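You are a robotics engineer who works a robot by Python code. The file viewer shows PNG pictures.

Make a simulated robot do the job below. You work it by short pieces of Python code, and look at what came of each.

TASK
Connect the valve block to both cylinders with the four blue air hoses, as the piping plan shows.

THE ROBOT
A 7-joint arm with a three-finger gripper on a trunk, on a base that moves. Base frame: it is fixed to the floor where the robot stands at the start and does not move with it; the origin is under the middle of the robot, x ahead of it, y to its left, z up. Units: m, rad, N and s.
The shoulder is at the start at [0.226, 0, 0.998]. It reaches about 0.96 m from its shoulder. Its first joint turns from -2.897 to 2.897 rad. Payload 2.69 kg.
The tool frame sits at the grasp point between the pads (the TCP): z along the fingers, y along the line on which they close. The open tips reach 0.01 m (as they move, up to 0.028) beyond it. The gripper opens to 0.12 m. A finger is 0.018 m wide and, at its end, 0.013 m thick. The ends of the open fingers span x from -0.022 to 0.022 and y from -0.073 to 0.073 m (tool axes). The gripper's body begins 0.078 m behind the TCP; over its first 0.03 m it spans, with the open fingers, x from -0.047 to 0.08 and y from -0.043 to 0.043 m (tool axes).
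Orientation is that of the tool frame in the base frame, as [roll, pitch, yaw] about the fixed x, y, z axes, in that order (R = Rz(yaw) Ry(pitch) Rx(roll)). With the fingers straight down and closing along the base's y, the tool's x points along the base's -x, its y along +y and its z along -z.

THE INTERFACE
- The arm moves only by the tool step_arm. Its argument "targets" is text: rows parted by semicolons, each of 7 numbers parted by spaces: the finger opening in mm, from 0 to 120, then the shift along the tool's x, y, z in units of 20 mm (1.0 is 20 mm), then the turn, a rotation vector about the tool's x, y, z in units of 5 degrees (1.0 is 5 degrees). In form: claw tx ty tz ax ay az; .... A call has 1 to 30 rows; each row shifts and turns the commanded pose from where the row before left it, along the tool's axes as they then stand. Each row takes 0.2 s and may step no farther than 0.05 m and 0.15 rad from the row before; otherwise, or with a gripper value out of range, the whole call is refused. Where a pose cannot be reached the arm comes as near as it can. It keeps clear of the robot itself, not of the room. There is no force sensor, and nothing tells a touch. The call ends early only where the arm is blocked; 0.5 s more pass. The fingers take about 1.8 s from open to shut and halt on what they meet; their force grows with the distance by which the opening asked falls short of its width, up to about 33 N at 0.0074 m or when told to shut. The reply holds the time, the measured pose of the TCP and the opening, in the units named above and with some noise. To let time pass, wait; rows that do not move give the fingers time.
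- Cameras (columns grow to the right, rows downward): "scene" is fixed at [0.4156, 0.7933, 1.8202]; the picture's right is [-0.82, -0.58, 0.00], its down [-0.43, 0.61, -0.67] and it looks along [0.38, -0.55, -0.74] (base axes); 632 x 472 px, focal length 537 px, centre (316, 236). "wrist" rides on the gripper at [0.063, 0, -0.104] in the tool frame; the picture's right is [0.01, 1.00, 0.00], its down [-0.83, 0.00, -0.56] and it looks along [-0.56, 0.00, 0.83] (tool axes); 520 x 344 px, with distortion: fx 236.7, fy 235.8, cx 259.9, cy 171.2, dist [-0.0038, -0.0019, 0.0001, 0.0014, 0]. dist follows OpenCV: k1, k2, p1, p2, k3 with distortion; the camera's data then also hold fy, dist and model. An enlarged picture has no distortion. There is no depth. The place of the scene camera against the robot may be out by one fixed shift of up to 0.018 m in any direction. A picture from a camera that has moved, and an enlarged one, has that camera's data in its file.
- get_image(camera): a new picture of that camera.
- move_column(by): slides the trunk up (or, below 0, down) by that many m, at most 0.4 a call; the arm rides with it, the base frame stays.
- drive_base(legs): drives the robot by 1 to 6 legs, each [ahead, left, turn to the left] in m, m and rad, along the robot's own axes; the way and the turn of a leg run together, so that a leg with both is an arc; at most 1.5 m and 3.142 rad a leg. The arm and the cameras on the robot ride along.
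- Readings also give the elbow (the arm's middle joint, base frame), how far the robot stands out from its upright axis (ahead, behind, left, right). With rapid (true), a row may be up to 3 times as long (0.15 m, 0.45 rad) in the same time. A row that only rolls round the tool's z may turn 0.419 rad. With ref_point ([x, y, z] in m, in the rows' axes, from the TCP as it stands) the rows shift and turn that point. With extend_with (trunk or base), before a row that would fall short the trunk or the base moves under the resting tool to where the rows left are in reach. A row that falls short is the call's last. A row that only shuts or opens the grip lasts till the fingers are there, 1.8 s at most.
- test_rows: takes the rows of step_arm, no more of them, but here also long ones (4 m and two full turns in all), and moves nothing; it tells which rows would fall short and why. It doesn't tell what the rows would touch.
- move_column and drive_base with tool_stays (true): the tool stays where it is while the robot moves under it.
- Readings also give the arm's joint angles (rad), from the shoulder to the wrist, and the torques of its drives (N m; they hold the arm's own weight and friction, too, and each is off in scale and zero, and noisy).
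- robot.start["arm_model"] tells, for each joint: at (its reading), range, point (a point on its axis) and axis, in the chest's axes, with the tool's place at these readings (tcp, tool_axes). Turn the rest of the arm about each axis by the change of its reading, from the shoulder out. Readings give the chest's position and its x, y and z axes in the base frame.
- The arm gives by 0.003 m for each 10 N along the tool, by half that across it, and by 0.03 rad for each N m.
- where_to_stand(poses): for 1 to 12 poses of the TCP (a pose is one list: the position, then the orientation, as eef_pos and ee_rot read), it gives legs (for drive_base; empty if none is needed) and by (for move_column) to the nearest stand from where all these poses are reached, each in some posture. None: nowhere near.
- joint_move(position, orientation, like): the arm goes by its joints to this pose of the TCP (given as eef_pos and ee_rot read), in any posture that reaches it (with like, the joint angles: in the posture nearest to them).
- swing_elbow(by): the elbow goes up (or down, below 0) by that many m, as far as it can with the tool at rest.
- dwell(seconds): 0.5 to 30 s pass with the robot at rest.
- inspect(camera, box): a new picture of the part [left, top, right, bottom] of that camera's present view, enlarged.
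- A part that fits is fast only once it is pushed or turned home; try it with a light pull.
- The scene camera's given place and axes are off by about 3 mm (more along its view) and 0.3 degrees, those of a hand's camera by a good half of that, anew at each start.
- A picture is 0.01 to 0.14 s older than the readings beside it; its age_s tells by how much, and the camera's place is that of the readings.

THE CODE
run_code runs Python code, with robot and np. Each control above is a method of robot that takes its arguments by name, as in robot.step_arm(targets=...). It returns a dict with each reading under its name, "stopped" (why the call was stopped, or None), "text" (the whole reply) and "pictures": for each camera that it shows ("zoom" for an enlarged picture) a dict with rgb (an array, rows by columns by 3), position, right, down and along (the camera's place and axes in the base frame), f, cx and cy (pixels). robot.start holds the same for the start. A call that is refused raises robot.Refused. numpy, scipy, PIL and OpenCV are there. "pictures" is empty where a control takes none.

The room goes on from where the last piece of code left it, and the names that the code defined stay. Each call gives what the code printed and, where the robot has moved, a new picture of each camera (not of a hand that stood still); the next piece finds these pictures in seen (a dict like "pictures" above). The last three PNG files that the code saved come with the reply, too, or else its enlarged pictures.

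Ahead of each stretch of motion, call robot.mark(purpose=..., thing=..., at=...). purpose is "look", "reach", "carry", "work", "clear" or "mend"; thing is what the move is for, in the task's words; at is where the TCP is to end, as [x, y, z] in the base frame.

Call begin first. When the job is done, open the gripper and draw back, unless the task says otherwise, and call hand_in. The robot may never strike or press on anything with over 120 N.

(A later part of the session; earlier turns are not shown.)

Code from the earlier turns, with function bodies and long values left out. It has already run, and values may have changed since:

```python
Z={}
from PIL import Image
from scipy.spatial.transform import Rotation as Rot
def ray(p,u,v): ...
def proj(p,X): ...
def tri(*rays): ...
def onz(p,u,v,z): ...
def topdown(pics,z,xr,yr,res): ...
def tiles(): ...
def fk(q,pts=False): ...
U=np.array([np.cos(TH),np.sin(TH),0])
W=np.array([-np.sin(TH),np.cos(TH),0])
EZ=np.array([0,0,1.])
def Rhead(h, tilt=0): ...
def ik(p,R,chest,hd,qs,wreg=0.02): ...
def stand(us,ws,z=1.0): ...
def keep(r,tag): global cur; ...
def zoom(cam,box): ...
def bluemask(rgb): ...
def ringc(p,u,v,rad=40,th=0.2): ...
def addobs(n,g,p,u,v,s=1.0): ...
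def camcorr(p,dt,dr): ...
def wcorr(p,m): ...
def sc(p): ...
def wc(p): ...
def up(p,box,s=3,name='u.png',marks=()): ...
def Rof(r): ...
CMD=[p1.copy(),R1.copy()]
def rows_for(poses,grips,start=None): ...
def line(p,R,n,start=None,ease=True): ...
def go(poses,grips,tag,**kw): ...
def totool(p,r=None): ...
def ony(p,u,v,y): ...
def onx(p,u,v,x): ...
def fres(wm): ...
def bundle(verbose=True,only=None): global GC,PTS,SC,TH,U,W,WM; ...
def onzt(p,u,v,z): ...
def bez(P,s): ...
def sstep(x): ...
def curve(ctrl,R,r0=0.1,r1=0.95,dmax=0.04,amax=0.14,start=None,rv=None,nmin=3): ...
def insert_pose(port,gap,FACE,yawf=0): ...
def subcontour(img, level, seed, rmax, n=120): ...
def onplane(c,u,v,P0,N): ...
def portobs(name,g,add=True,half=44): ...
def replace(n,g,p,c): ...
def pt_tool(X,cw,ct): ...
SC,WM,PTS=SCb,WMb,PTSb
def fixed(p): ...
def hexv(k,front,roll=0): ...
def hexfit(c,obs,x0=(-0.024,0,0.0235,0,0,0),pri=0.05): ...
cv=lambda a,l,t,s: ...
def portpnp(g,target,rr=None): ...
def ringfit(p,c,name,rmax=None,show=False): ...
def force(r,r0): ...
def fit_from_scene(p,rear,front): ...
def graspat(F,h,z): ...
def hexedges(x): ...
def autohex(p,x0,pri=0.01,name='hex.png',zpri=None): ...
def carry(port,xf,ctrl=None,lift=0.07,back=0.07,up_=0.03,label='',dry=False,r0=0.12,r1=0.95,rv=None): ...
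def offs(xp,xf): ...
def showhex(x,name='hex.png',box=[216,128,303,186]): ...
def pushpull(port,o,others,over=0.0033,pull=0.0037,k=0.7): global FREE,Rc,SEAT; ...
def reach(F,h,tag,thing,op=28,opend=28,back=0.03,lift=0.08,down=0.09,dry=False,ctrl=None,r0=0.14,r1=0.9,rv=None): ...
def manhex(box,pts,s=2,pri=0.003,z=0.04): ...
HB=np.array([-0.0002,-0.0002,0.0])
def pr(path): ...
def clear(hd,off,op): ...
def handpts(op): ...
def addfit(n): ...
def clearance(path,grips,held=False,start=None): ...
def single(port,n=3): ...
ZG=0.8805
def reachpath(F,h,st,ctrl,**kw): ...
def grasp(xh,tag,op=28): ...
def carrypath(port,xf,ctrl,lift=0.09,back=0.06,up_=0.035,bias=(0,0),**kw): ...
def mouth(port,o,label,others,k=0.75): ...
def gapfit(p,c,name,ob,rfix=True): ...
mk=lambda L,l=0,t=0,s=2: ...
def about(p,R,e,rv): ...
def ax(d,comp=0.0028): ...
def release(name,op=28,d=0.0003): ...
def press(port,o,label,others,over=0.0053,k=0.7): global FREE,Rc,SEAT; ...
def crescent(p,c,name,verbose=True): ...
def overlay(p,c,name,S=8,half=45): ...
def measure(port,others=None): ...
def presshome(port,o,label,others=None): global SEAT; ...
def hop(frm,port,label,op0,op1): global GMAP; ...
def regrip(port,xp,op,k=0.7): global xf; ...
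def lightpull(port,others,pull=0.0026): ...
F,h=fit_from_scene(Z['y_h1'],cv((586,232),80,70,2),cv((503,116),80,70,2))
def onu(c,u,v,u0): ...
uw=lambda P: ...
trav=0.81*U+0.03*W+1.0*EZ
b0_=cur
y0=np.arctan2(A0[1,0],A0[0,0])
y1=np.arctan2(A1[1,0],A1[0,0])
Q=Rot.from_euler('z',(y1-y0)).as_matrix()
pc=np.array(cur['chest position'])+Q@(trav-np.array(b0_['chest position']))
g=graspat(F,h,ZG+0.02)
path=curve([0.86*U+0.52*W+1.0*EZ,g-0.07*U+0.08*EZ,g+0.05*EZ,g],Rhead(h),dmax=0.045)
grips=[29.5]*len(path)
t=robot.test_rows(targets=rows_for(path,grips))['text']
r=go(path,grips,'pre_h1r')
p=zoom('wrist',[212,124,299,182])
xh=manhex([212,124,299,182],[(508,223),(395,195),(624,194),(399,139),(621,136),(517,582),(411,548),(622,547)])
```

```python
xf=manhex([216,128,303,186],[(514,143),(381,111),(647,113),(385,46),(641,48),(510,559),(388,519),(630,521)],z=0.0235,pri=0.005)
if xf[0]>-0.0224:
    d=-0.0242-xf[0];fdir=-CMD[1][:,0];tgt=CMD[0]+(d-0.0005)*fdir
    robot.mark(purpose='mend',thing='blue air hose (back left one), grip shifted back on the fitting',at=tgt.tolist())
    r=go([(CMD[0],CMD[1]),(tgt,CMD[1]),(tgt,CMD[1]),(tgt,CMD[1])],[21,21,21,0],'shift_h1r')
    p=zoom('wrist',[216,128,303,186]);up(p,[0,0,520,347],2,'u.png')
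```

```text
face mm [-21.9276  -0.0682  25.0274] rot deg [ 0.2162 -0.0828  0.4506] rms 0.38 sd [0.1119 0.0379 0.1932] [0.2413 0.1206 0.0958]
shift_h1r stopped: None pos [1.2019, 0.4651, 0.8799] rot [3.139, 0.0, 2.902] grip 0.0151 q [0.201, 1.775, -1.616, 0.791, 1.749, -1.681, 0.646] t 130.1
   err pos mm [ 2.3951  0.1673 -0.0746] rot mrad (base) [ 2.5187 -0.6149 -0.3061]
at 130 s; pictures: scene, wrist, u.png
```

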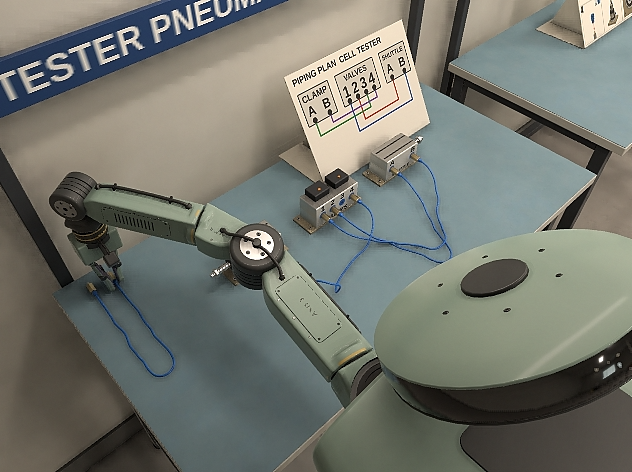

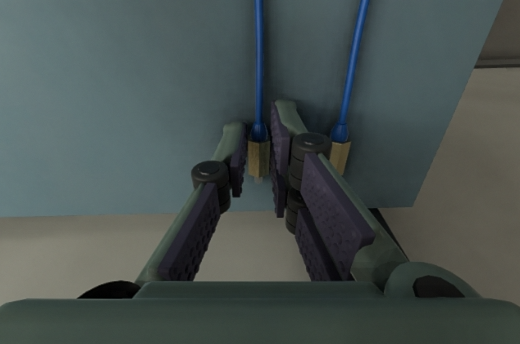

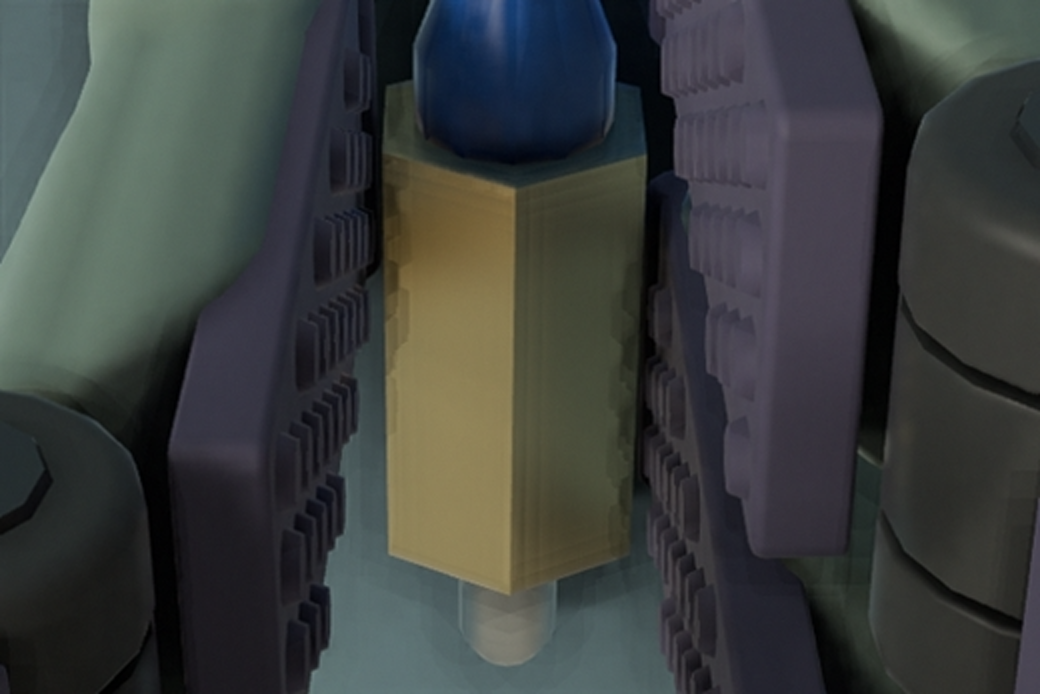

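```python
xf=manhex([216,128,303,186],[(515,187),(383,152),(646,154),(386,86),(640,88),(511,594),(389,554),(629,556)],z=0.0235,pri=0.005)
CMD[0]=CMD[0]+[0.002,0,0]
from scipy.interpolate import CubicSpline
def UW(u,w,z):return u*U+w*W+z*EZ
def spline(way,R,dmax=0.045,amax=0.14,r0=0.1,r1=0.9,start=None,rv=None):
    pa,Ra=start if start else CMD
    if rv is None:rv=Rot.from_matrix(Ra.T@R).as_rotvec()
    Pw=np.array([pa]+way);s=np.r_[0,np.cumsum(np.linalg.norm(np.diff(Pw,axis=0),axis=1)**0.75)];s/=s[-1];cs=CubicSpline(s,Pw,bc_type='natural')
    S=np.linspace(0,1,801);P=cs(S);x=np.clip((S-r0)/(r1-r0),0,1);Fr=0.6*x+0.4*sstep(x)
    T=np.r_[0,np.cumsum(np.maximum(np.linalg.norm(np.diff(P,axis=0),axis=1)/dmax,np.diff(Fr)*np.linalg.norm(rv)/amax))]
    n=int(np.ceil(T[-1]))+2;w=np.ones(n);w[0]=0.4;w[1]=0.85;w[-1]=0.3;w[-2]=0.65
    o=[]
    for t in np.cumsum(w)/w.sum()*T[-1]:
        q=np.interp(t,T,S);o.append((cs(q),Ra@Rot.from_rotvec(rv*np.interp(q,S,Fr)).as_matrix()))
    o[-1]=(Pw[-1],R);return o
pi,Ri=insert_pose(PTS['V3'],0.028,xf[:3]+HB,-xf[5])
path=spline([UW(1.07,0.696,0.915),UW(1.0,0.69,0.97),UW(0.85,0.655,1.015),UW(0.73,0.53,1.03),UW(0.655,0.39,1.03),UW(0.615,0.27,1.025)],Ri)
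pr(path);clearance(path,[0]*len(path),held=True);print(robot.test_rows(targets=rows_for(path,[0]*len(path)))['text'])
```

```text
face mm [-24.1161  -0.0694  24.9258] rot deg [ 0.435  -0.0363  0.506 ] rms 0.29 sd [0.1172 0.0382 0.1958] [0.2416 0.1205 0.0967]
1.078 0.697 0.897 -14
1.06 0.695 0.929 -14
1.026 0.692 0.956 -14
0.987 0.689 0.976 -13
0.947 0.684 0.991 -13
0.905 0.676 1.003 -13
0.865 0.662 1.012 -13
0.828 0.641 1.019 -13
0.795 0.613 1.024 -12
0.766 0.58 1.027 -12
0.74 0.545 1.029 -12
0.716 0.508 1.031 -12
0.694 0.471 1.031 -12
0.674 0.432 1.031 -11
0.656 0.392 1.03 -11
0.64 0.351 1.029 -11
0.627 0.31 1.027 -11
0.619 0.283 1.026 -11
0.615 0.27 1.025 -11
{}
every row is in reach
at 130 s; pictures: scene, wrist, 519_zoom.png
```

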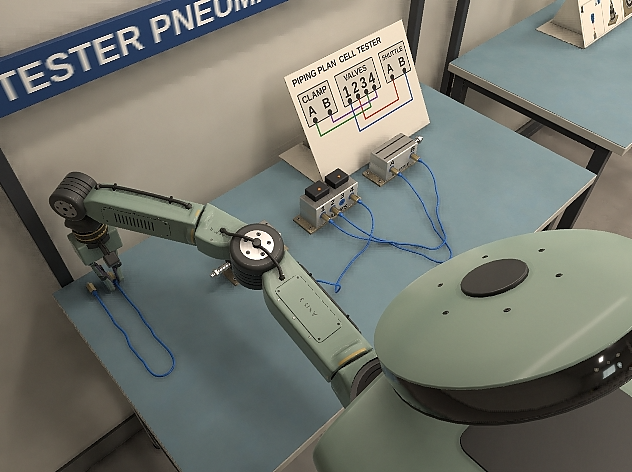

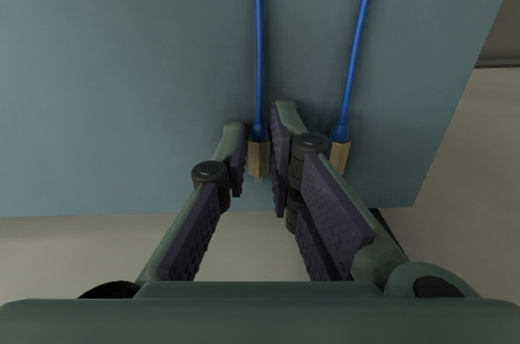

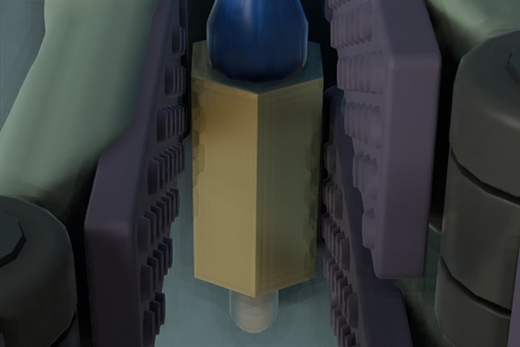

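```python
path=spline([UW(1.072,0.693,0.915),UW(1.01,0.668,0.98),UW(0.86,0.615,1.025),UW(0.735,0.515,1.033),UW(0.655,0.385,1.03),UW(0.615,0.27,1.025)],Ri)
t=robot.test_rows(targets=rows_for(path,[0]*len(path)))['text'];assert 'every row' in t,t
robot.mark(purpose='carry',thing='blue air hose, fitting to valve port 3',at=pi.tolist())
r=go(path,0,'wide_h1')
Image.fromarray(zoom('scene',[40,200,400,470])['rgb']).save('s.png')
```

```text
wide_h1 stopped: None pos [0.6578, 0.1425, 1.0263] rot [-3.141, 0.002, 2.945] grip 0.0151 q [2.084, 1.868, -0.979, 2.059, 2.142, -1.908, 0.176] t 134.3
   err pos mm [1.0025 1.9936 1.3   ] rot mrad (base) [-0.9696 -1.8469 -2.485 ]
at 134 s; pictures: scene, wrist, s.png
```

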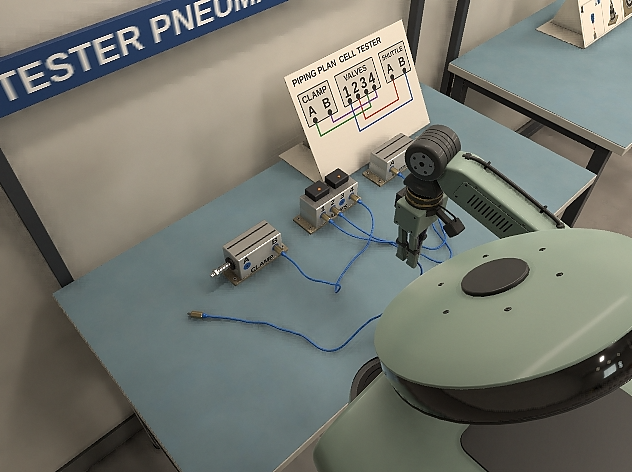

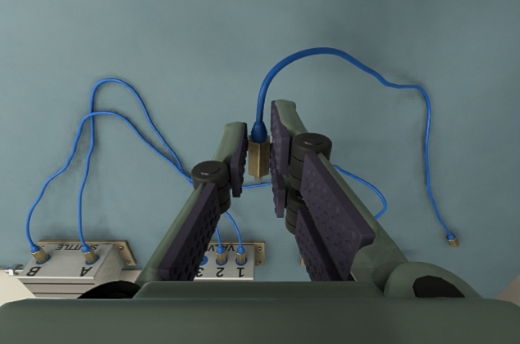

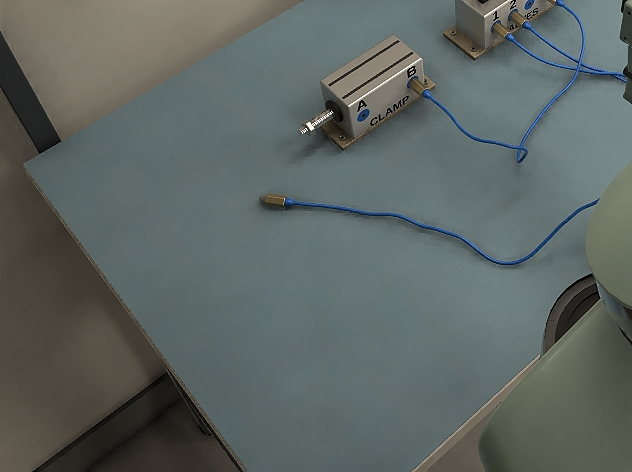

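```python
xp=measure('V3')
true=PTS['V3']-Rof(cur)@xp[:3];d=true-CMD[0];print('true minus commanded (u,w,z)',d@U*1000,d@W*1000,d[2]*1000)
tg=pi-0.5*d*[1,1,0]-0.0005*EZ
path=curve([UW(0.70,0.19,1.025),tg-0.06*U+0.085*EZ,tg-0.012*U+0.03*EZ,tg],Ri)
pr(path);clearance(path,[0]*len(path),held=True)
t=robot.test_rows(targets=rows_for(path,[0]*len(path)))['text'];assert 'every row' in t,t
r=go(path,0,'pre_V3')
offs(single('V3'),xf)
xp=measure('V3');o=offs(xp,xf);showhex(xf,box=[200,136,330,222])
```

```text
V1 [-2.3 -0.8  9.6] 0.72   V2 [-2.4 -1.   9.6] 0.7   SA [-2.5 -1.1  9.6] 0.71   SB [-2.9 -1.1  9.6] 0.72   V3 [-2.2 -0.8  9.6] 0.51
port in tool mm [-274.7109  -92.3004  135.9902] rot [0.002  0.     0.0011] res [-0.  -0.1 -0.   0.2 -0.3  0.   0.2 -0.   0.2 -0.1] by reading [-272.6268  -92.4642  134.4002]
true minus commanded (u,w,z) -1.5061721918538662 1.978639556135183 2.885941924199109
0.626 0.26 1.025 -11
0.649 0.241 1.024 -11
0.678 0.223 1.02 -11
0.708 0.207 1.013 -11
0.738 0.196 1.003 -11
0.768 0.187 0.988 -11
0.796 0.183 0.968 -11
0.82 0.181 0.944 -11
0.833 0.18 0.926 -11
0.837 0.18 0.917 -11
{'valve': (np.float64(17.5), 9), 'V2': (np.float64(7.7), 9), 'V2cone': (np.float64(7.6), 9), 'V4': (np.float64(16.5), 9), 'V4cone': (np.float64(5.8), 9)}
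pre_V3 stopped: None pos [0.8576, 0.007, 0.9155] rot [-3.139, 0.002, 2.945] grip 0.0151 q [1.503, 1.84, -1.47, 1.47, 1.831, -1.693, 0.007] t 136.9
   err pos mm [ 0.9328 -0.9119 -1.426 ] rot mrad (base) [-2.9316 -1.4587 -2.487 ]
by ring size [[-51.7775   0.2179  23.856 ]
 [-51.8691   0.1887  23.9209]
 [-51.7764   0.2147  23.8619]] 1.0
gap,left,up mm [27.4858  0.6537  1.1   ] axis yaw,pitch deg [-0.1421  0.1541]
   V3 [-1.2 -1.3  9.5] 1.0
port in tool mm [-50.8027   0.2162  22.7788] rot [0. 0. 0.] res [ 0. -0.] by reading [-50.4303   1.3793  23.0972]
gap,left,up mm [26.4786  0.6593  2.1988] axis yaw,pitch deg [-0.1421  0.1541]
at 137 s; pictures: scene, wrist, hex.png
```

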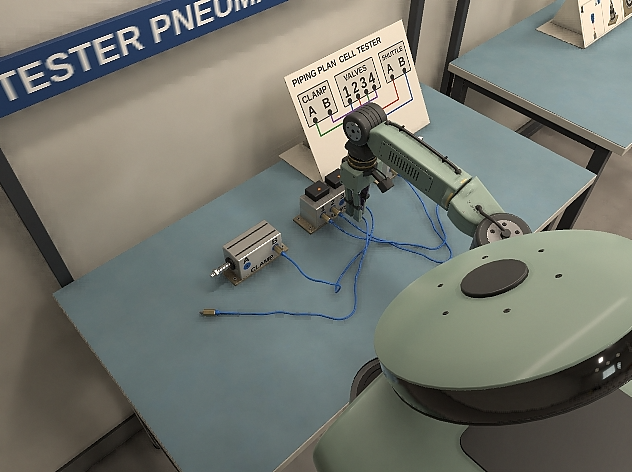

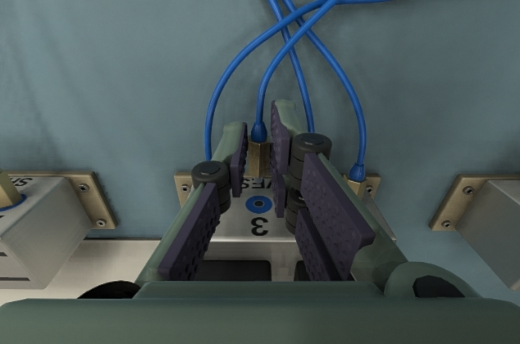

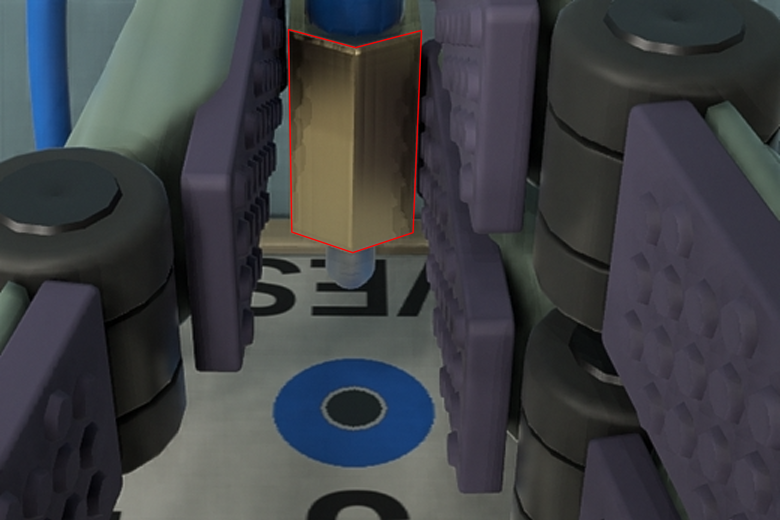

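```python
o=offs(single('V3'),xf)
Rc=CMD[1];b0=CMD[0]+0.7*o[1]*W+0.7*o[2]*EZ
robot.mark(purpose='work',thing='blue air hose, fitting into valve port 3',at=(b0+o[0]*U).tolist())
r=go([(b0+0.006*U,Rc),(b0+(o[0]-0.0165)*U,Rc),(b0+(o[0]-0.015)*U,Rc)],0,'mouth_V3')
o=offs(single('V3'),xf);showhex(xf,box=[210,136,320,209])
```

```text
by ring size [[-51.7778   0.2184  23.8561]
 [-51.8634   0.188   23.9147]
 [-51.7773   0.2157  23.8624]] 1.0
gap,left,up mm [27.4843  0.6539  1.1019] axis yaw,pitch deg [-0.1421  0.1541]
mouth_V3 stopped: None pos [0.869, 0.0047, 0.9155] rot [-3.141, 0.002, 2.945] grip 0.0151 q [1.466, 1.838, -1.473, 1.428, 1.826, -1.702, 0.002] t 137.7
   err pos mm [ 0.0124 -1.144  -2.1973] rot mrad (base) [-0.9696 -1.8469 -2.485 ]
by ring size [[-40.0763  -0.22    25.3237]
 [-39.9839  -0.1923  25.265 ]
 [-39.9738  -0.1884  25.2394]] 0.9666666666666667
gap,left,up mm [15.6951  0.1686 -0.3189] axis yaw,pitch deg [-0.1422  0.1531]
at 138 s; pictures: scene, wrist, hex.png
```

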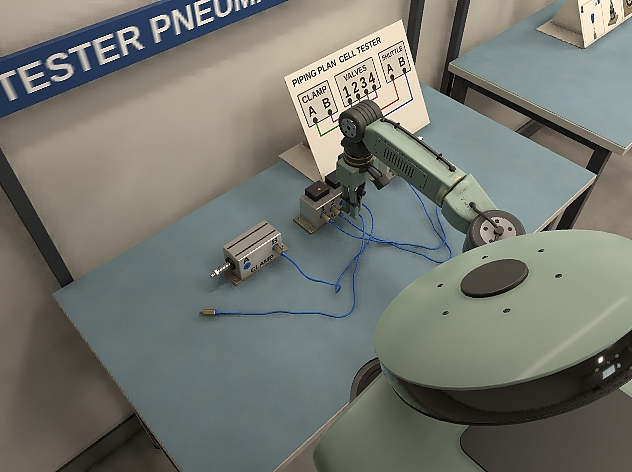

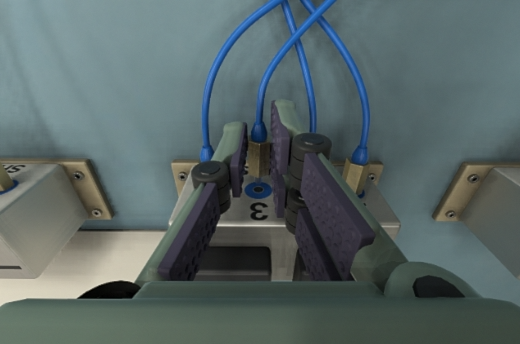

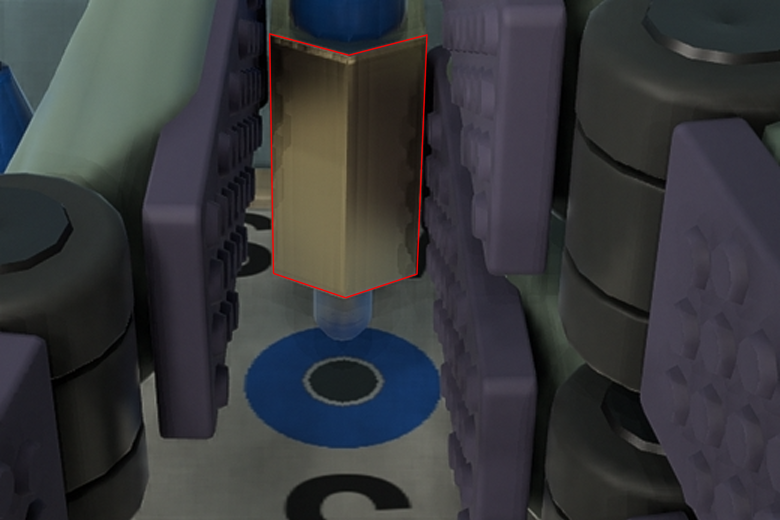

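```python
def gapz(port):
    wp=robot.get_image(camera='wrist')['pictures']['wrist'];p=zoom('wrist',[216,140,303,198]);o=ringfit(p,wc(p),port)
    X=onz(fixed(p),*o[0],xf[2]);print('gap by ring centre mm %.2f'%((xf[0]+HB[0]-X[0])*1000),'y',(X[1]*1000).round(2),o[2]);return xf[0]+HB[0]-X[0]
FREE=cur;Rc=CMD[1];SEAT=CMD[0]+0.6*o[1]*W+0.6*o[2]*EZ+o[0]*U
r=go([ax(d) for d in(-0.0105,-0.006,-0.001,0.003,0.0054,0.0054)],0,'push_V3');Fp=force(r,FREE);print('force',Fp)
gz=gapz('V3');showhex(xf,name='hex0.png',box=[216,138,303,196])
if Fp[0]>11.5 and gz<0.0004:
    SEAT=SEAT+(0.0054-Fp[0]/2600)*U
    r=go([ax(d) for d in(0.001,-0.0023,-0.0023)],0,'pull_V3');print('force',force(r,FREE));gapz('V3');showhex(xf,box=[216,138,303,196])
Z['aa']=zoom('scene',[178,290,248,342]);up(Z['aa'],[120,100,420,320],3,'u.png')
```

```text
push_V3 stopped: None pos [0.8847, 0.0016, 0.9162] rot [3.137, -0.012, 2.95] grip 0.0151 q [1.403, 1.831, -1.484, 1.351, 1.813, -1.721, -0.019] t 139.0
   err pos mm [-4.6037 -0.1668 -0.9385] rot mrad (base) [ 9.8363 25.7108  2.5218]
force [17.6 -3.9  0.7]
gap by ring centre mm -0.66 y -0.2 0.4666666666666667
pull_V3 stopped: None pos [0.8849, 0.0028, 0.9161] rot [-3.138, 0.008, 2.949] grip 0.0151 q [1.424, 1.838, -1.485, 1.381, 1.819, -1.695, -0.01] t 139.7
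   err pos mm [ 4.1129 -0.7193 -1.406 ] rot mrad (base) [-5.0629 -7.1606  1.5012]
force [-6.   1.4  3.1]
gap by ring centre mm -0.70 y -0.24 0.4583333333333333
at 140 s; pictures: scene, wrist, hex0.png, hex.png, u.png
```

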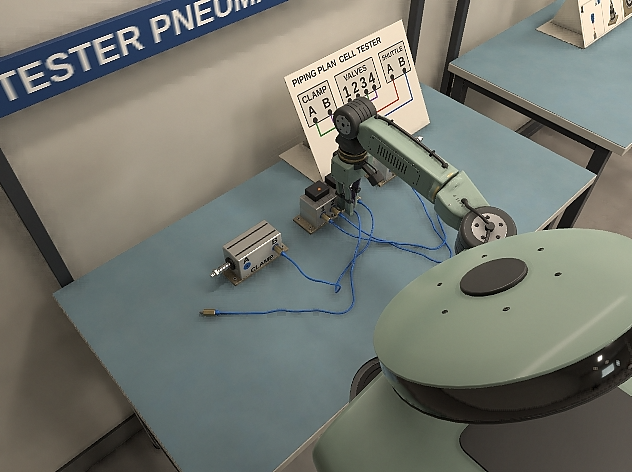

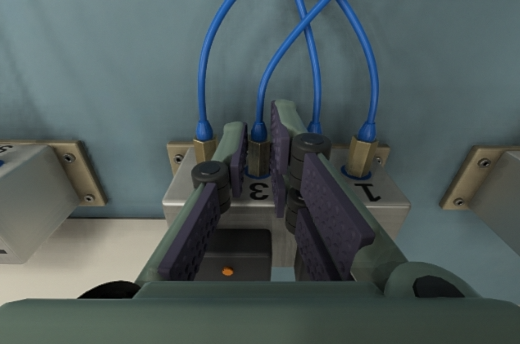

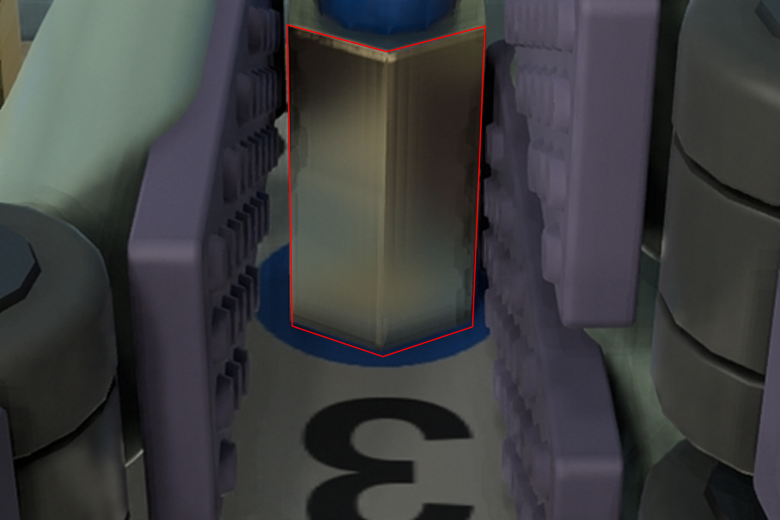

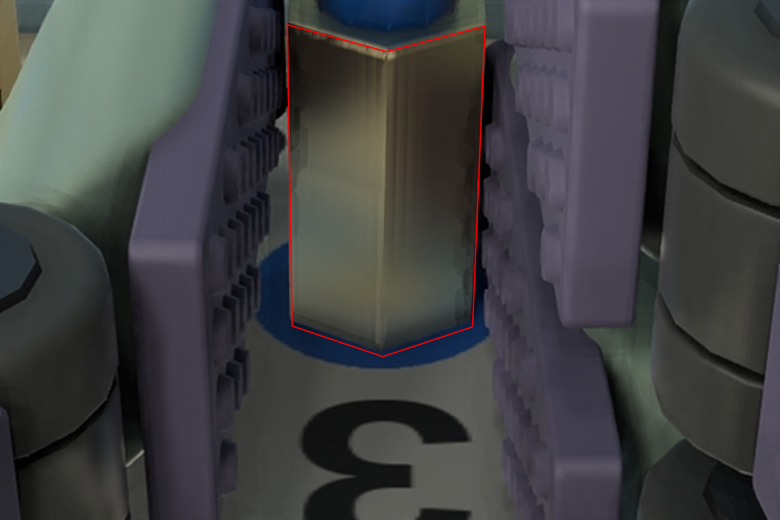

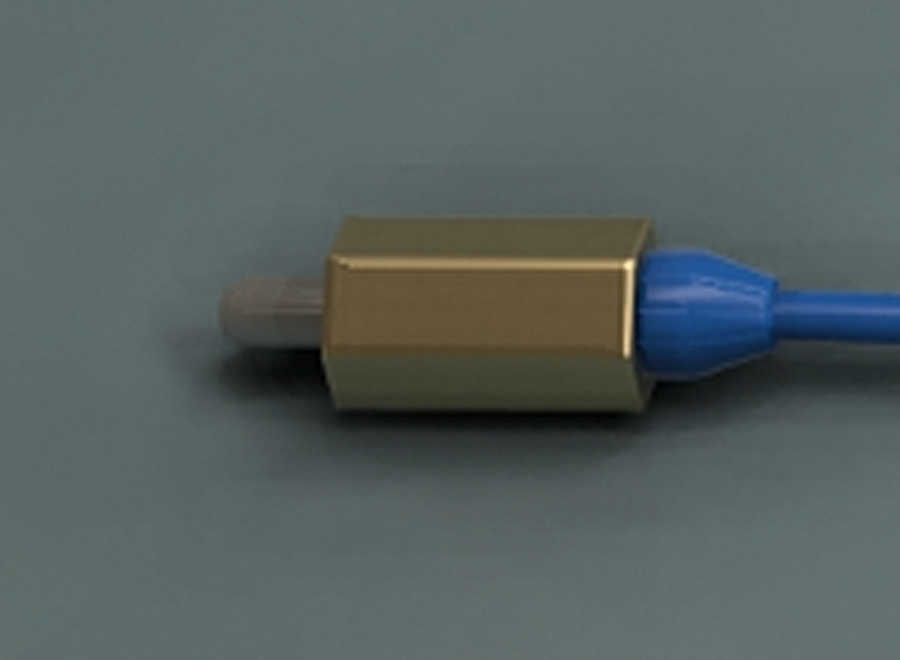

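```python
addfit('V3')
F,h=fit_from_scene(Z['aa'],cv((633,259),120,100,3),cv((329,257),120,100,3));print(F@U,F@W)
OFF=(SEAT+Rc@(xf[:3]+HB))-PTS['V3'];print('commanded minus map',OFF@U*1000,OFF@W*1000,OFF[2]*1000)
st=(SEAT-0.0003*U,Rc);g=graspat(F,h,ZG+0.018)+OFF*[0.7,0.7,0]
up1=(st[0]+0.016*EZ-0.0005*U,Rc)
path=[up1]+curve([up1[0]+0.07*EZ,UW(0.80,0.33,0.99),g+0.09*EZ,g],Rhead(h),start=up1,r0=0.15,r1=0.88,dmax=0.045)
grips=[20,20]+[28]*(len(path)-2);pr(path);clearance(path,grips,start=st)
t=robot.test_rows(targets=rows_for([st]+path,[20]+grips))['text'];assert 'every row' in t,t
SEAT=SEAT+0.0002*U
release('valve port 3',op=20)
robot.mark(purpose='reach',thing='blue air hose (last one), free fitting',at=graspat(F,h,ZG).tolist())
r=go(path,grips,'pre_h1l')
p=zoom('wrist',[216,114,303,172]);up(p,[0,0,520,347],2,'u.png')
```

```text
front [0.9802 0.4122 0.8642] heading 35.029383681225355 len 0.023559316140027084
0.8770225622266217 0.6013268760919543
commanded minus map -0.436721074973204 -0.430400612145309 0.07999133198000052
0.864 0.181 0.934 -11
0.862 0.185 0.951 -11
0.854 0.212 0.971 -9
0.847 0.251 0.981 -4
0.842 0.291 0.984 2
0.839 0.332 0.985 7
0.839 0.373 0.983 12
0.839 0.413 0.979 17
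0.842 0.454 0.974 22
0.846 0.494 0.965 27
0.851 0.532 0.953 31
0.856 0.567 0.932 35
0.859 0.581 0.911 35
0.86 0.583 0.898 35
{'valve': (np.float64(3.7), 0), 'sol': (np.float64(12.3), 0), 'V2': (np.float64(2.3), 0), 'V2cone': (np.float64(5.0), 0), 'V4': (np.float64(1.6), 0), 'V4cone': (np.float64(3.9), 0), 'V3': (np.float64(2.1), 0), 'V3cone': (np.float64(4.3), 0)}
rel_valve port 3 stopped: None pos [0.8839, 0.0024, 0.9179] rot [3.136, 0.001, 2.949] grip 0.0196 q [1.419, 1.838, -1.485, 1.37, 1.824, -1.703, -0.016] t 140.4
   err pos mm [ 1.154  -0.7162  0.394 ] rot mrad (base) [ 5.2963 -2.056   1.5184]
pre_h1l stopped: None pos [0.9597, 0.3992, 0.8981] rot [3.141, 0.002, -2.535] grip 0.0277 q [0.97, 1.899, -1.431, 1.95, 1.927, -1.571, 0.208] t 143.8
   err pos mm [-0.0995  1.273  -0.4   ] rot mrad (base) [ 1.6302 -1.3014 -4.7848]
at 144 s; pictures: scene, wrist, u.png
```

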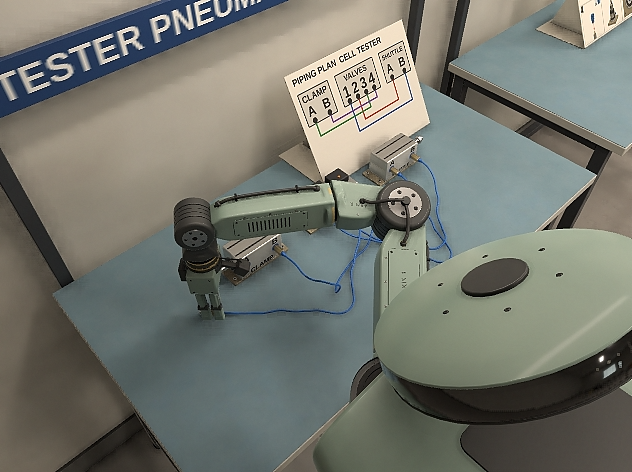

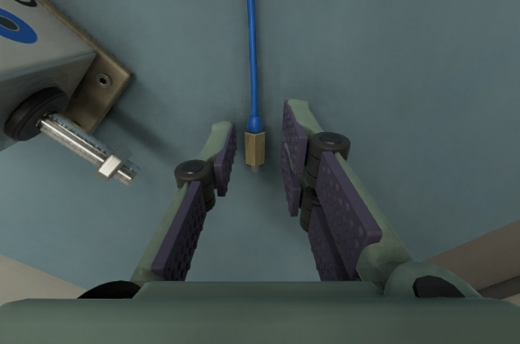

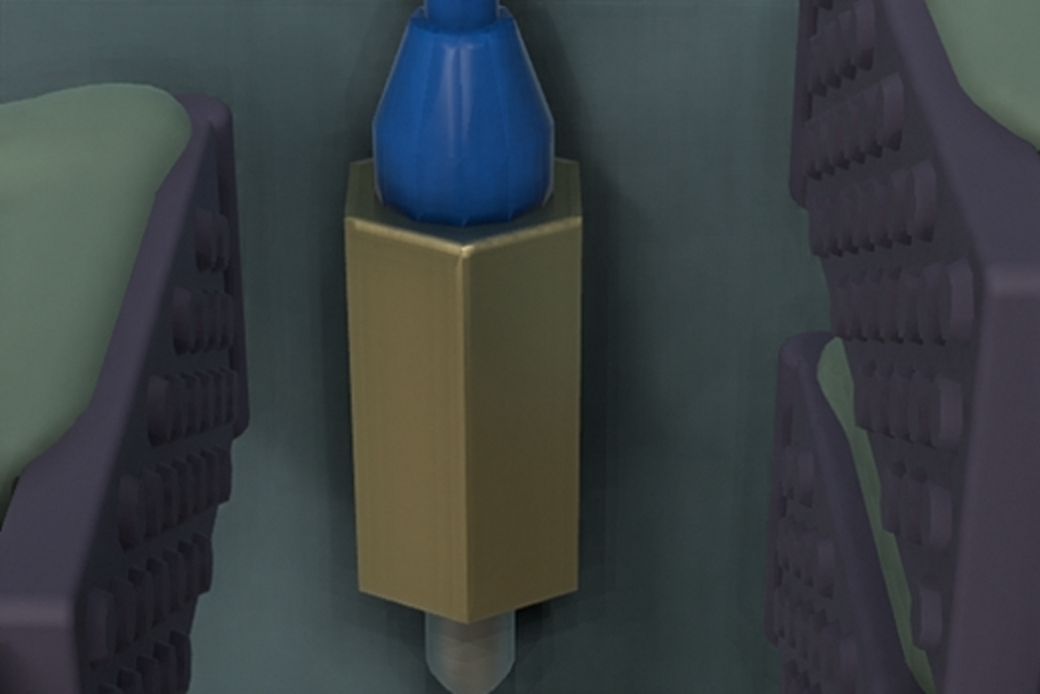

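```python
xh=manhex([216,114,303,172],[(465,246),(344,217),(582,216),(350,163),(578,161),(469,623),(360,590),(577,589)])
WANT=np.array([-0.0245,-0.0002,0.0236])
grasp(xh,'h1l')
```

```text
face mm [-26.3787  -2.52    42.0513] rot deg [ 0.7632 -0.0168 -0.2403] rms 0.28 sd [0.1241 0.0425 0.2378] [0.2736 0.0815 0.1067]
grasp_h1l stopped: None pos [0.9643, 0.3989, 0.8818] rot [3.141, 0.002, -2.535] grip 0.0152 q [0.96, 1.885, -1.473, 1.95, 1.899, -1.541, 0.206] t 145.6
   err pos mm [1.6103 1.7781 1.7489] rot mrad (base) [ 1.6302 -1.3014 -4.7848]
at 146 s; pictures: scene, wrist, u.png
```

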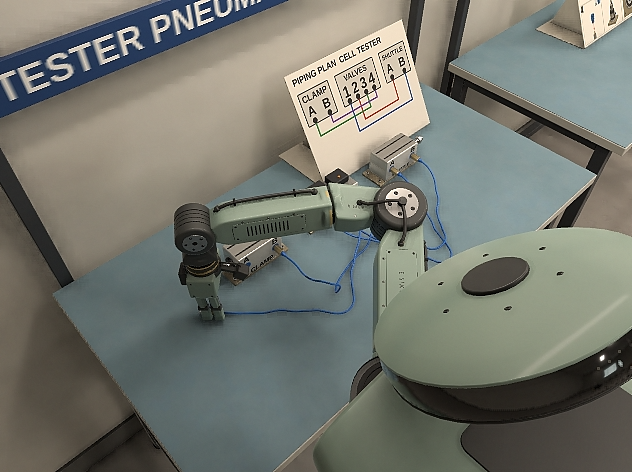

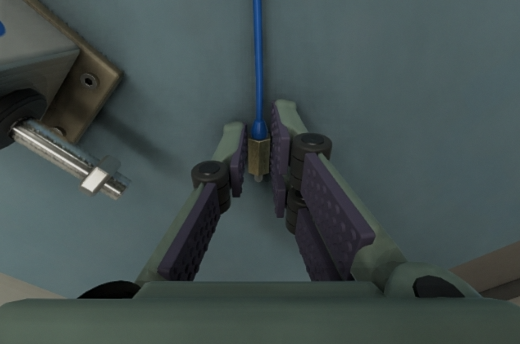

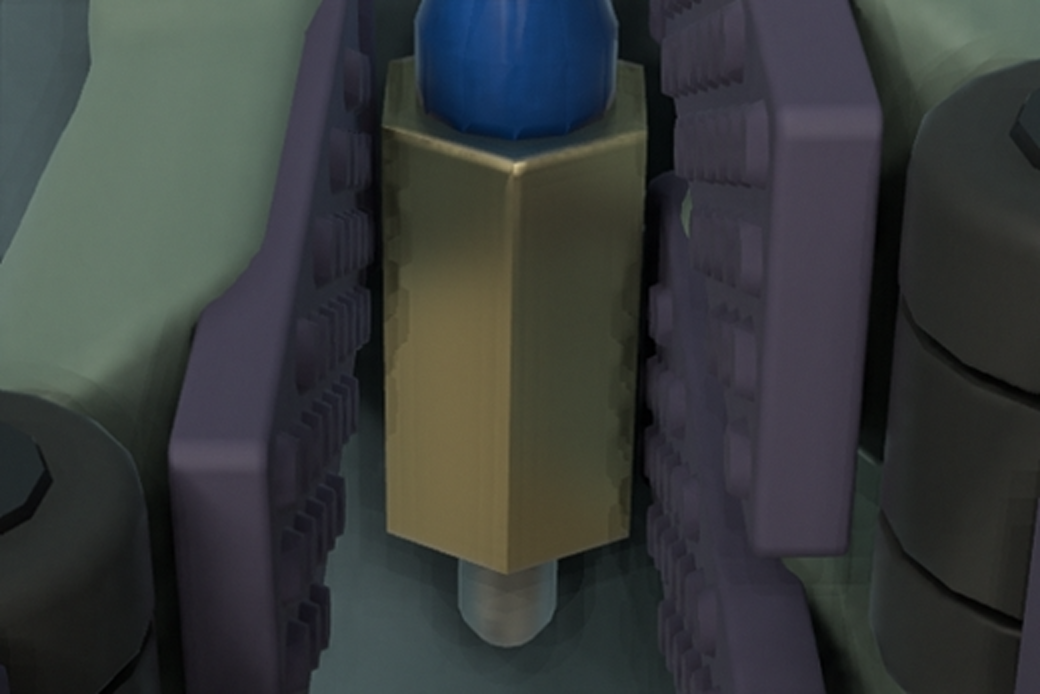

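```python
xf=manhex([216,128,303,186],[(515,162),(383,127),(647,130),(388,61),(642,64),(508,574),(388,533),(629,537)],z=0.0235,pri=0.005)
assert xf[0]<-0.0223
pi,Ri=insert_pose(PTS['CA'],0.019,xf[:3]+HB,-xf[5]);pi=pi+OFF-0.0005*W
path=curve([CMD[0]+0.045*EZ-0.012*U,UW(0.81,0.53,0.925),pi-0.04*U+0.003*EZ,pi],Ri,r0=0.1,r1=0.85,dmax=0.03)
pr(path);clearance(path,[0]*len(path),held=True)
t=robot.test_rows(targets=rows_for(path,[0]*len(path)))['text'];assert 'every row' in t,t
robot.mark(purpose='carry',thing='blue air hose, fitting to Clamp A',at=pi.tolist())
r=go(path,0,'pre_CA')
o=offs(single('CA'),xf)
xp=measure('CA');o2=offs(xp,xf);showhex(xf,box=[210,136,320,209])
```

```text
face mm [-22.7169  -0.0868  24.7999] rot deg [-0.1272 -0.0391  0.681 ] rms 0.31 sd [0.1138 0.0379 0.1937] [0.241  0.1205 0.096 ]
0.858 0.581 0.892 35
0.847 0.57 0.908 30
0.836 0.554 0.916 22
0.828 0.537 0.92 14
0.823 0.52 0.921 6
0.821 0.502 0.921 -1
0.825 0.483 0.92 -9
0.838 0.473 0.918 -11
0.847 0.471 0.917 -11
{'clamp': (np.float64(8.3), 8)}
pre_CA stopped: None pos [0.9262, 0.2904, 0.9184] rot [3.142, 0.004, 2.953] grip 0.0152 q [1.241, 1.927, -1.395, 1.946, 1.963, -1.593, 0.742] t 147.9
   err pos mm [ 1.8715 -0.6526  0.9806] rot mrad (base) [-1.1548 -3.8513  2.4597]
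by ring size [[-42.933    0.227   26.4718]
 [-42.9205   0.2206  26.4603]
 [-42.9387   0.2237  26.4669]] 1.0
gap,left,up mm [20.0109  0.7971 -1.5866] axis yaw,pitch deg [0.1409 0.2678]
   CB [1.6 1.  9.6] 0.69   CA [1.2 0.9 9.5] 1.0
port in tool mm [-43.0052   0.229   26.577 ] rot [-0.0001 -0.      0.0001] res [-0.  0.  0. -0.] by reading [-40.2998   0.6091  26.0216]
gap,left,up mm [20.0856  0.8054 -1.697 ] axis yaw,pitch deg [0.1473 0.2678]
at 148 s; pictures: scene, wrist, hex.png
```

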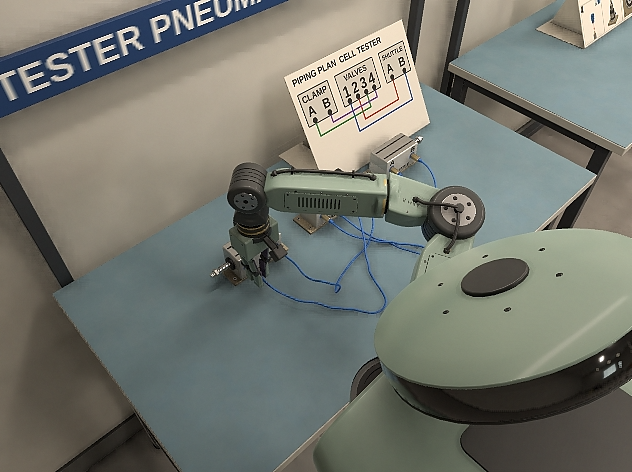

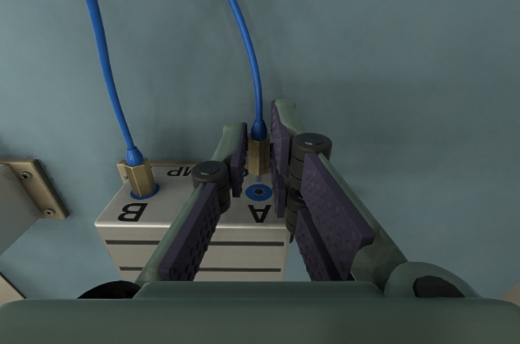

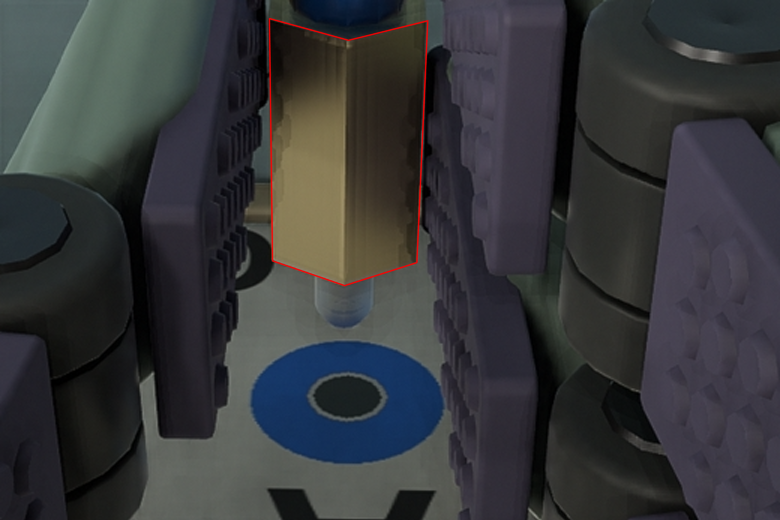

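```python
o=mouth('CA',o2*[1,1,0.85],'Clamp A',['CB'])
if np.hypot(o[1],o[2])<0.0012:
    Fp,o2,xp=press('CA',o,'Clamp A',['CB'],over=0.005)
    if Fp[0]>11.5 and o2[0]<0.0004:
        SEAT=SEAT+(0.005-Fp[0]/2600)*U;lightpull('CA',['CB'],pull=0.0022)
```

```text
mouth_CA stopped: None pos [0.9334, 0.2902, 0.9163] rot [-3.14, 0.004, 2.953] grip 0.0152 q [1.222, 1.923, -1.405, 1.922, 1.957, -1.595, 0.737] t 148.8
   err pos mm [0.8341 0.2257 0.1788] rot mrad (base) [-2.3188 -3.6276  2.4573]
   CB [0.7 1.5 9.5] 0.69   CA [-0.5  1.6  9.4] 0.89
port in tool mm [-35.3225  -0.1986  24.9871] rot [-0.0003 -0.      0.0004] res [-0.  0.  0. -0.] by reading [-33.1985  -0.5169  23.8943]
gap,left,up mm [12.4035  0.2704 -0.1378] axis yaw,pitch deg [0.1619 0.2686]
push_CA stopped: None pos [0.9462, 0.2879, 0.9178] rot [3.142, 0.0, 2.955] grip 0.0152 q [1.183, 1.916, -1.421, 1.873, 1.944, -1.607, 0.719] t 150.0
   err pos mm [-3.1125  1.1784  2.0958] rot mrad (base) [ 2.391  13.7954  4.4576]
force u,w,z [13.   0.6  1.1]
   CB [0.7 1.  9.6] 0.7   CA [0.5 1.3 9.6] 0.44
port in tool mm [-22.5917  -0.2263  24.7347] rot [-0.0017 -0.      0.0026] res [-0.  0.  0. -0.] by reading [-20.2881  -0.7257  25.2608]
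gap,left,up mm [-0.3263  0.0545  0.065 ] axis yaw,pitch deg [0.4034 0.0381]
pull_CA stopped: None pos [0.9461, 0.2881, 0.9176] rot [-3.14, 0.005, 2.948] grip 0.0152 q [1.192, 1.915, -1.414, 1.883, 1.943, -1.604, 0.731] t 150.7
   err pos mm [ 3.5018 -0.0032  1.5753] rot mrad (base) [-2.519  -4.6034 -2.5435]
force u,w,z [-4.7  1.4  3. ]
   CB [2.  2.8 9.4] 0.68   CA [0.3 2.9 9.5] 0.44
port in tool mm [-22.4267  -0.2047  24.4585] rot [-0.0004 -0.      0.0006] res [-0.  0.  0. -0.] by reading [-20.3038  -0.7309  25.1635]
gap,left,up mm [-0.4928  0.0779  0.3387] axis yaw,pitch deg [-0.1095  0.3259]
at 151 s; pictures: scene, wrist, hex0.png, hex.png
```

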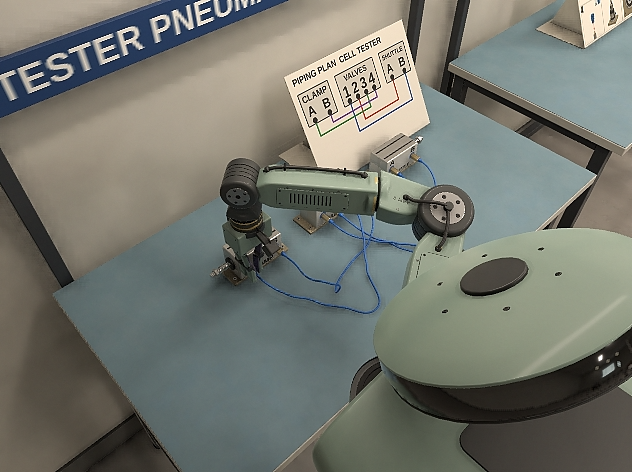

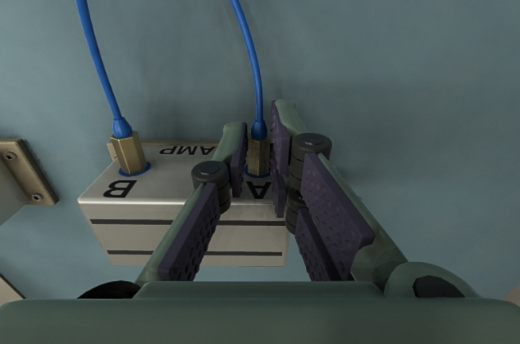

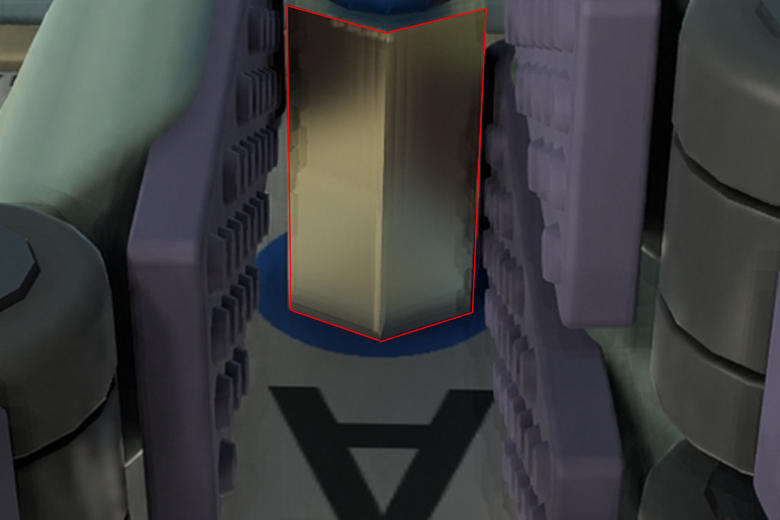

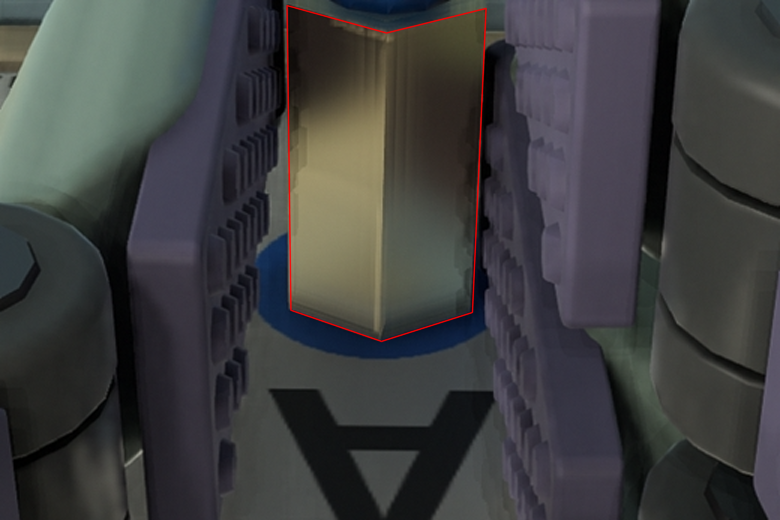

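```python
addfit('CA')
st=(SEAT-0.0005*U,Rc);end=UW(0.71,0.42,1.05);up1=(st[0]+0.016*EZ-0.001*U,Rc)
path=[up1]+curve([up1[0]+0.06*EZ-0.005*U,end],Rc,start=up1,dmax=0.04)
grips=[26,26]+list(np.linspace(50,120,len(path)-2));clearance(path,grips,start=st)
path+= [path[-1]];grips+=[120]
t=robot.test_rows(targets=rows_for([st]+path,[26]+grips))['text'];assert 'every row' in t,t
release('Clamp A',op=26)
robot.mark(purpose='clear',thing='blue air hoses, all connected',at=end.tolist())
r=go(path,grips,'final')
pv=zoom('scene',[306,186,376,238]);pc_=zoom('scene',[228,228,298,280]);ps=zoom('scene',[370,140,440,192])
ims=[overlay(pv,sc(pv),n,4) for n in('V1','V2','V3','V4')];ims2=[overlay(pc_,sc(pc_),n,4) for n in('CA','CB')]+[overlay(ps,sc(ps),n,4) for n in('SA','SB')]
Image.fromarray(np.vstack([np.hstack(ims),np.hstack(ims2)])).save('u.png')
Image.fromarray(zoom('scene',[215,135,475,330])['rgb']).resize((1264,944),Image.BICUBIC).save('s.png')
```

```text
{'clamp': (np.float64(1.0), 0), 'crod': (np.float64(16.6), 0), 'CA': (np.float64(5.4), 0), 'CAcone': (np.float64(7.6), 0)}
rel_Clamp A stopped: None pos [0.946, 0.288, 0.9177] rot [3.139, 0.001, 2.948] grip 0.0257 q [1.189, 1.913, -1.415, 1.878, 1.944, -1.606, 0.728] t 151.6
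   err pos mm [1.7367 0.2394 1.6753] rot mrad (base) [ 2.3537 -1.4771 -2.5382]
final stopped: None pos [0.78, 0.2698, 1.0497] rot [3.141, -0.001, 2.95] grip 0.12 q [1.592, 1.927, -0.922, 2.065, 2.227, -1.909, 0.714] t 153.9
   err pos mm [-0.0803  1.519  -0.3   ] rot mrad (base) [ 0.772   0.8691 -0.5398]
at 154 s; pictures: scene, wrist, u.png, s.png
```

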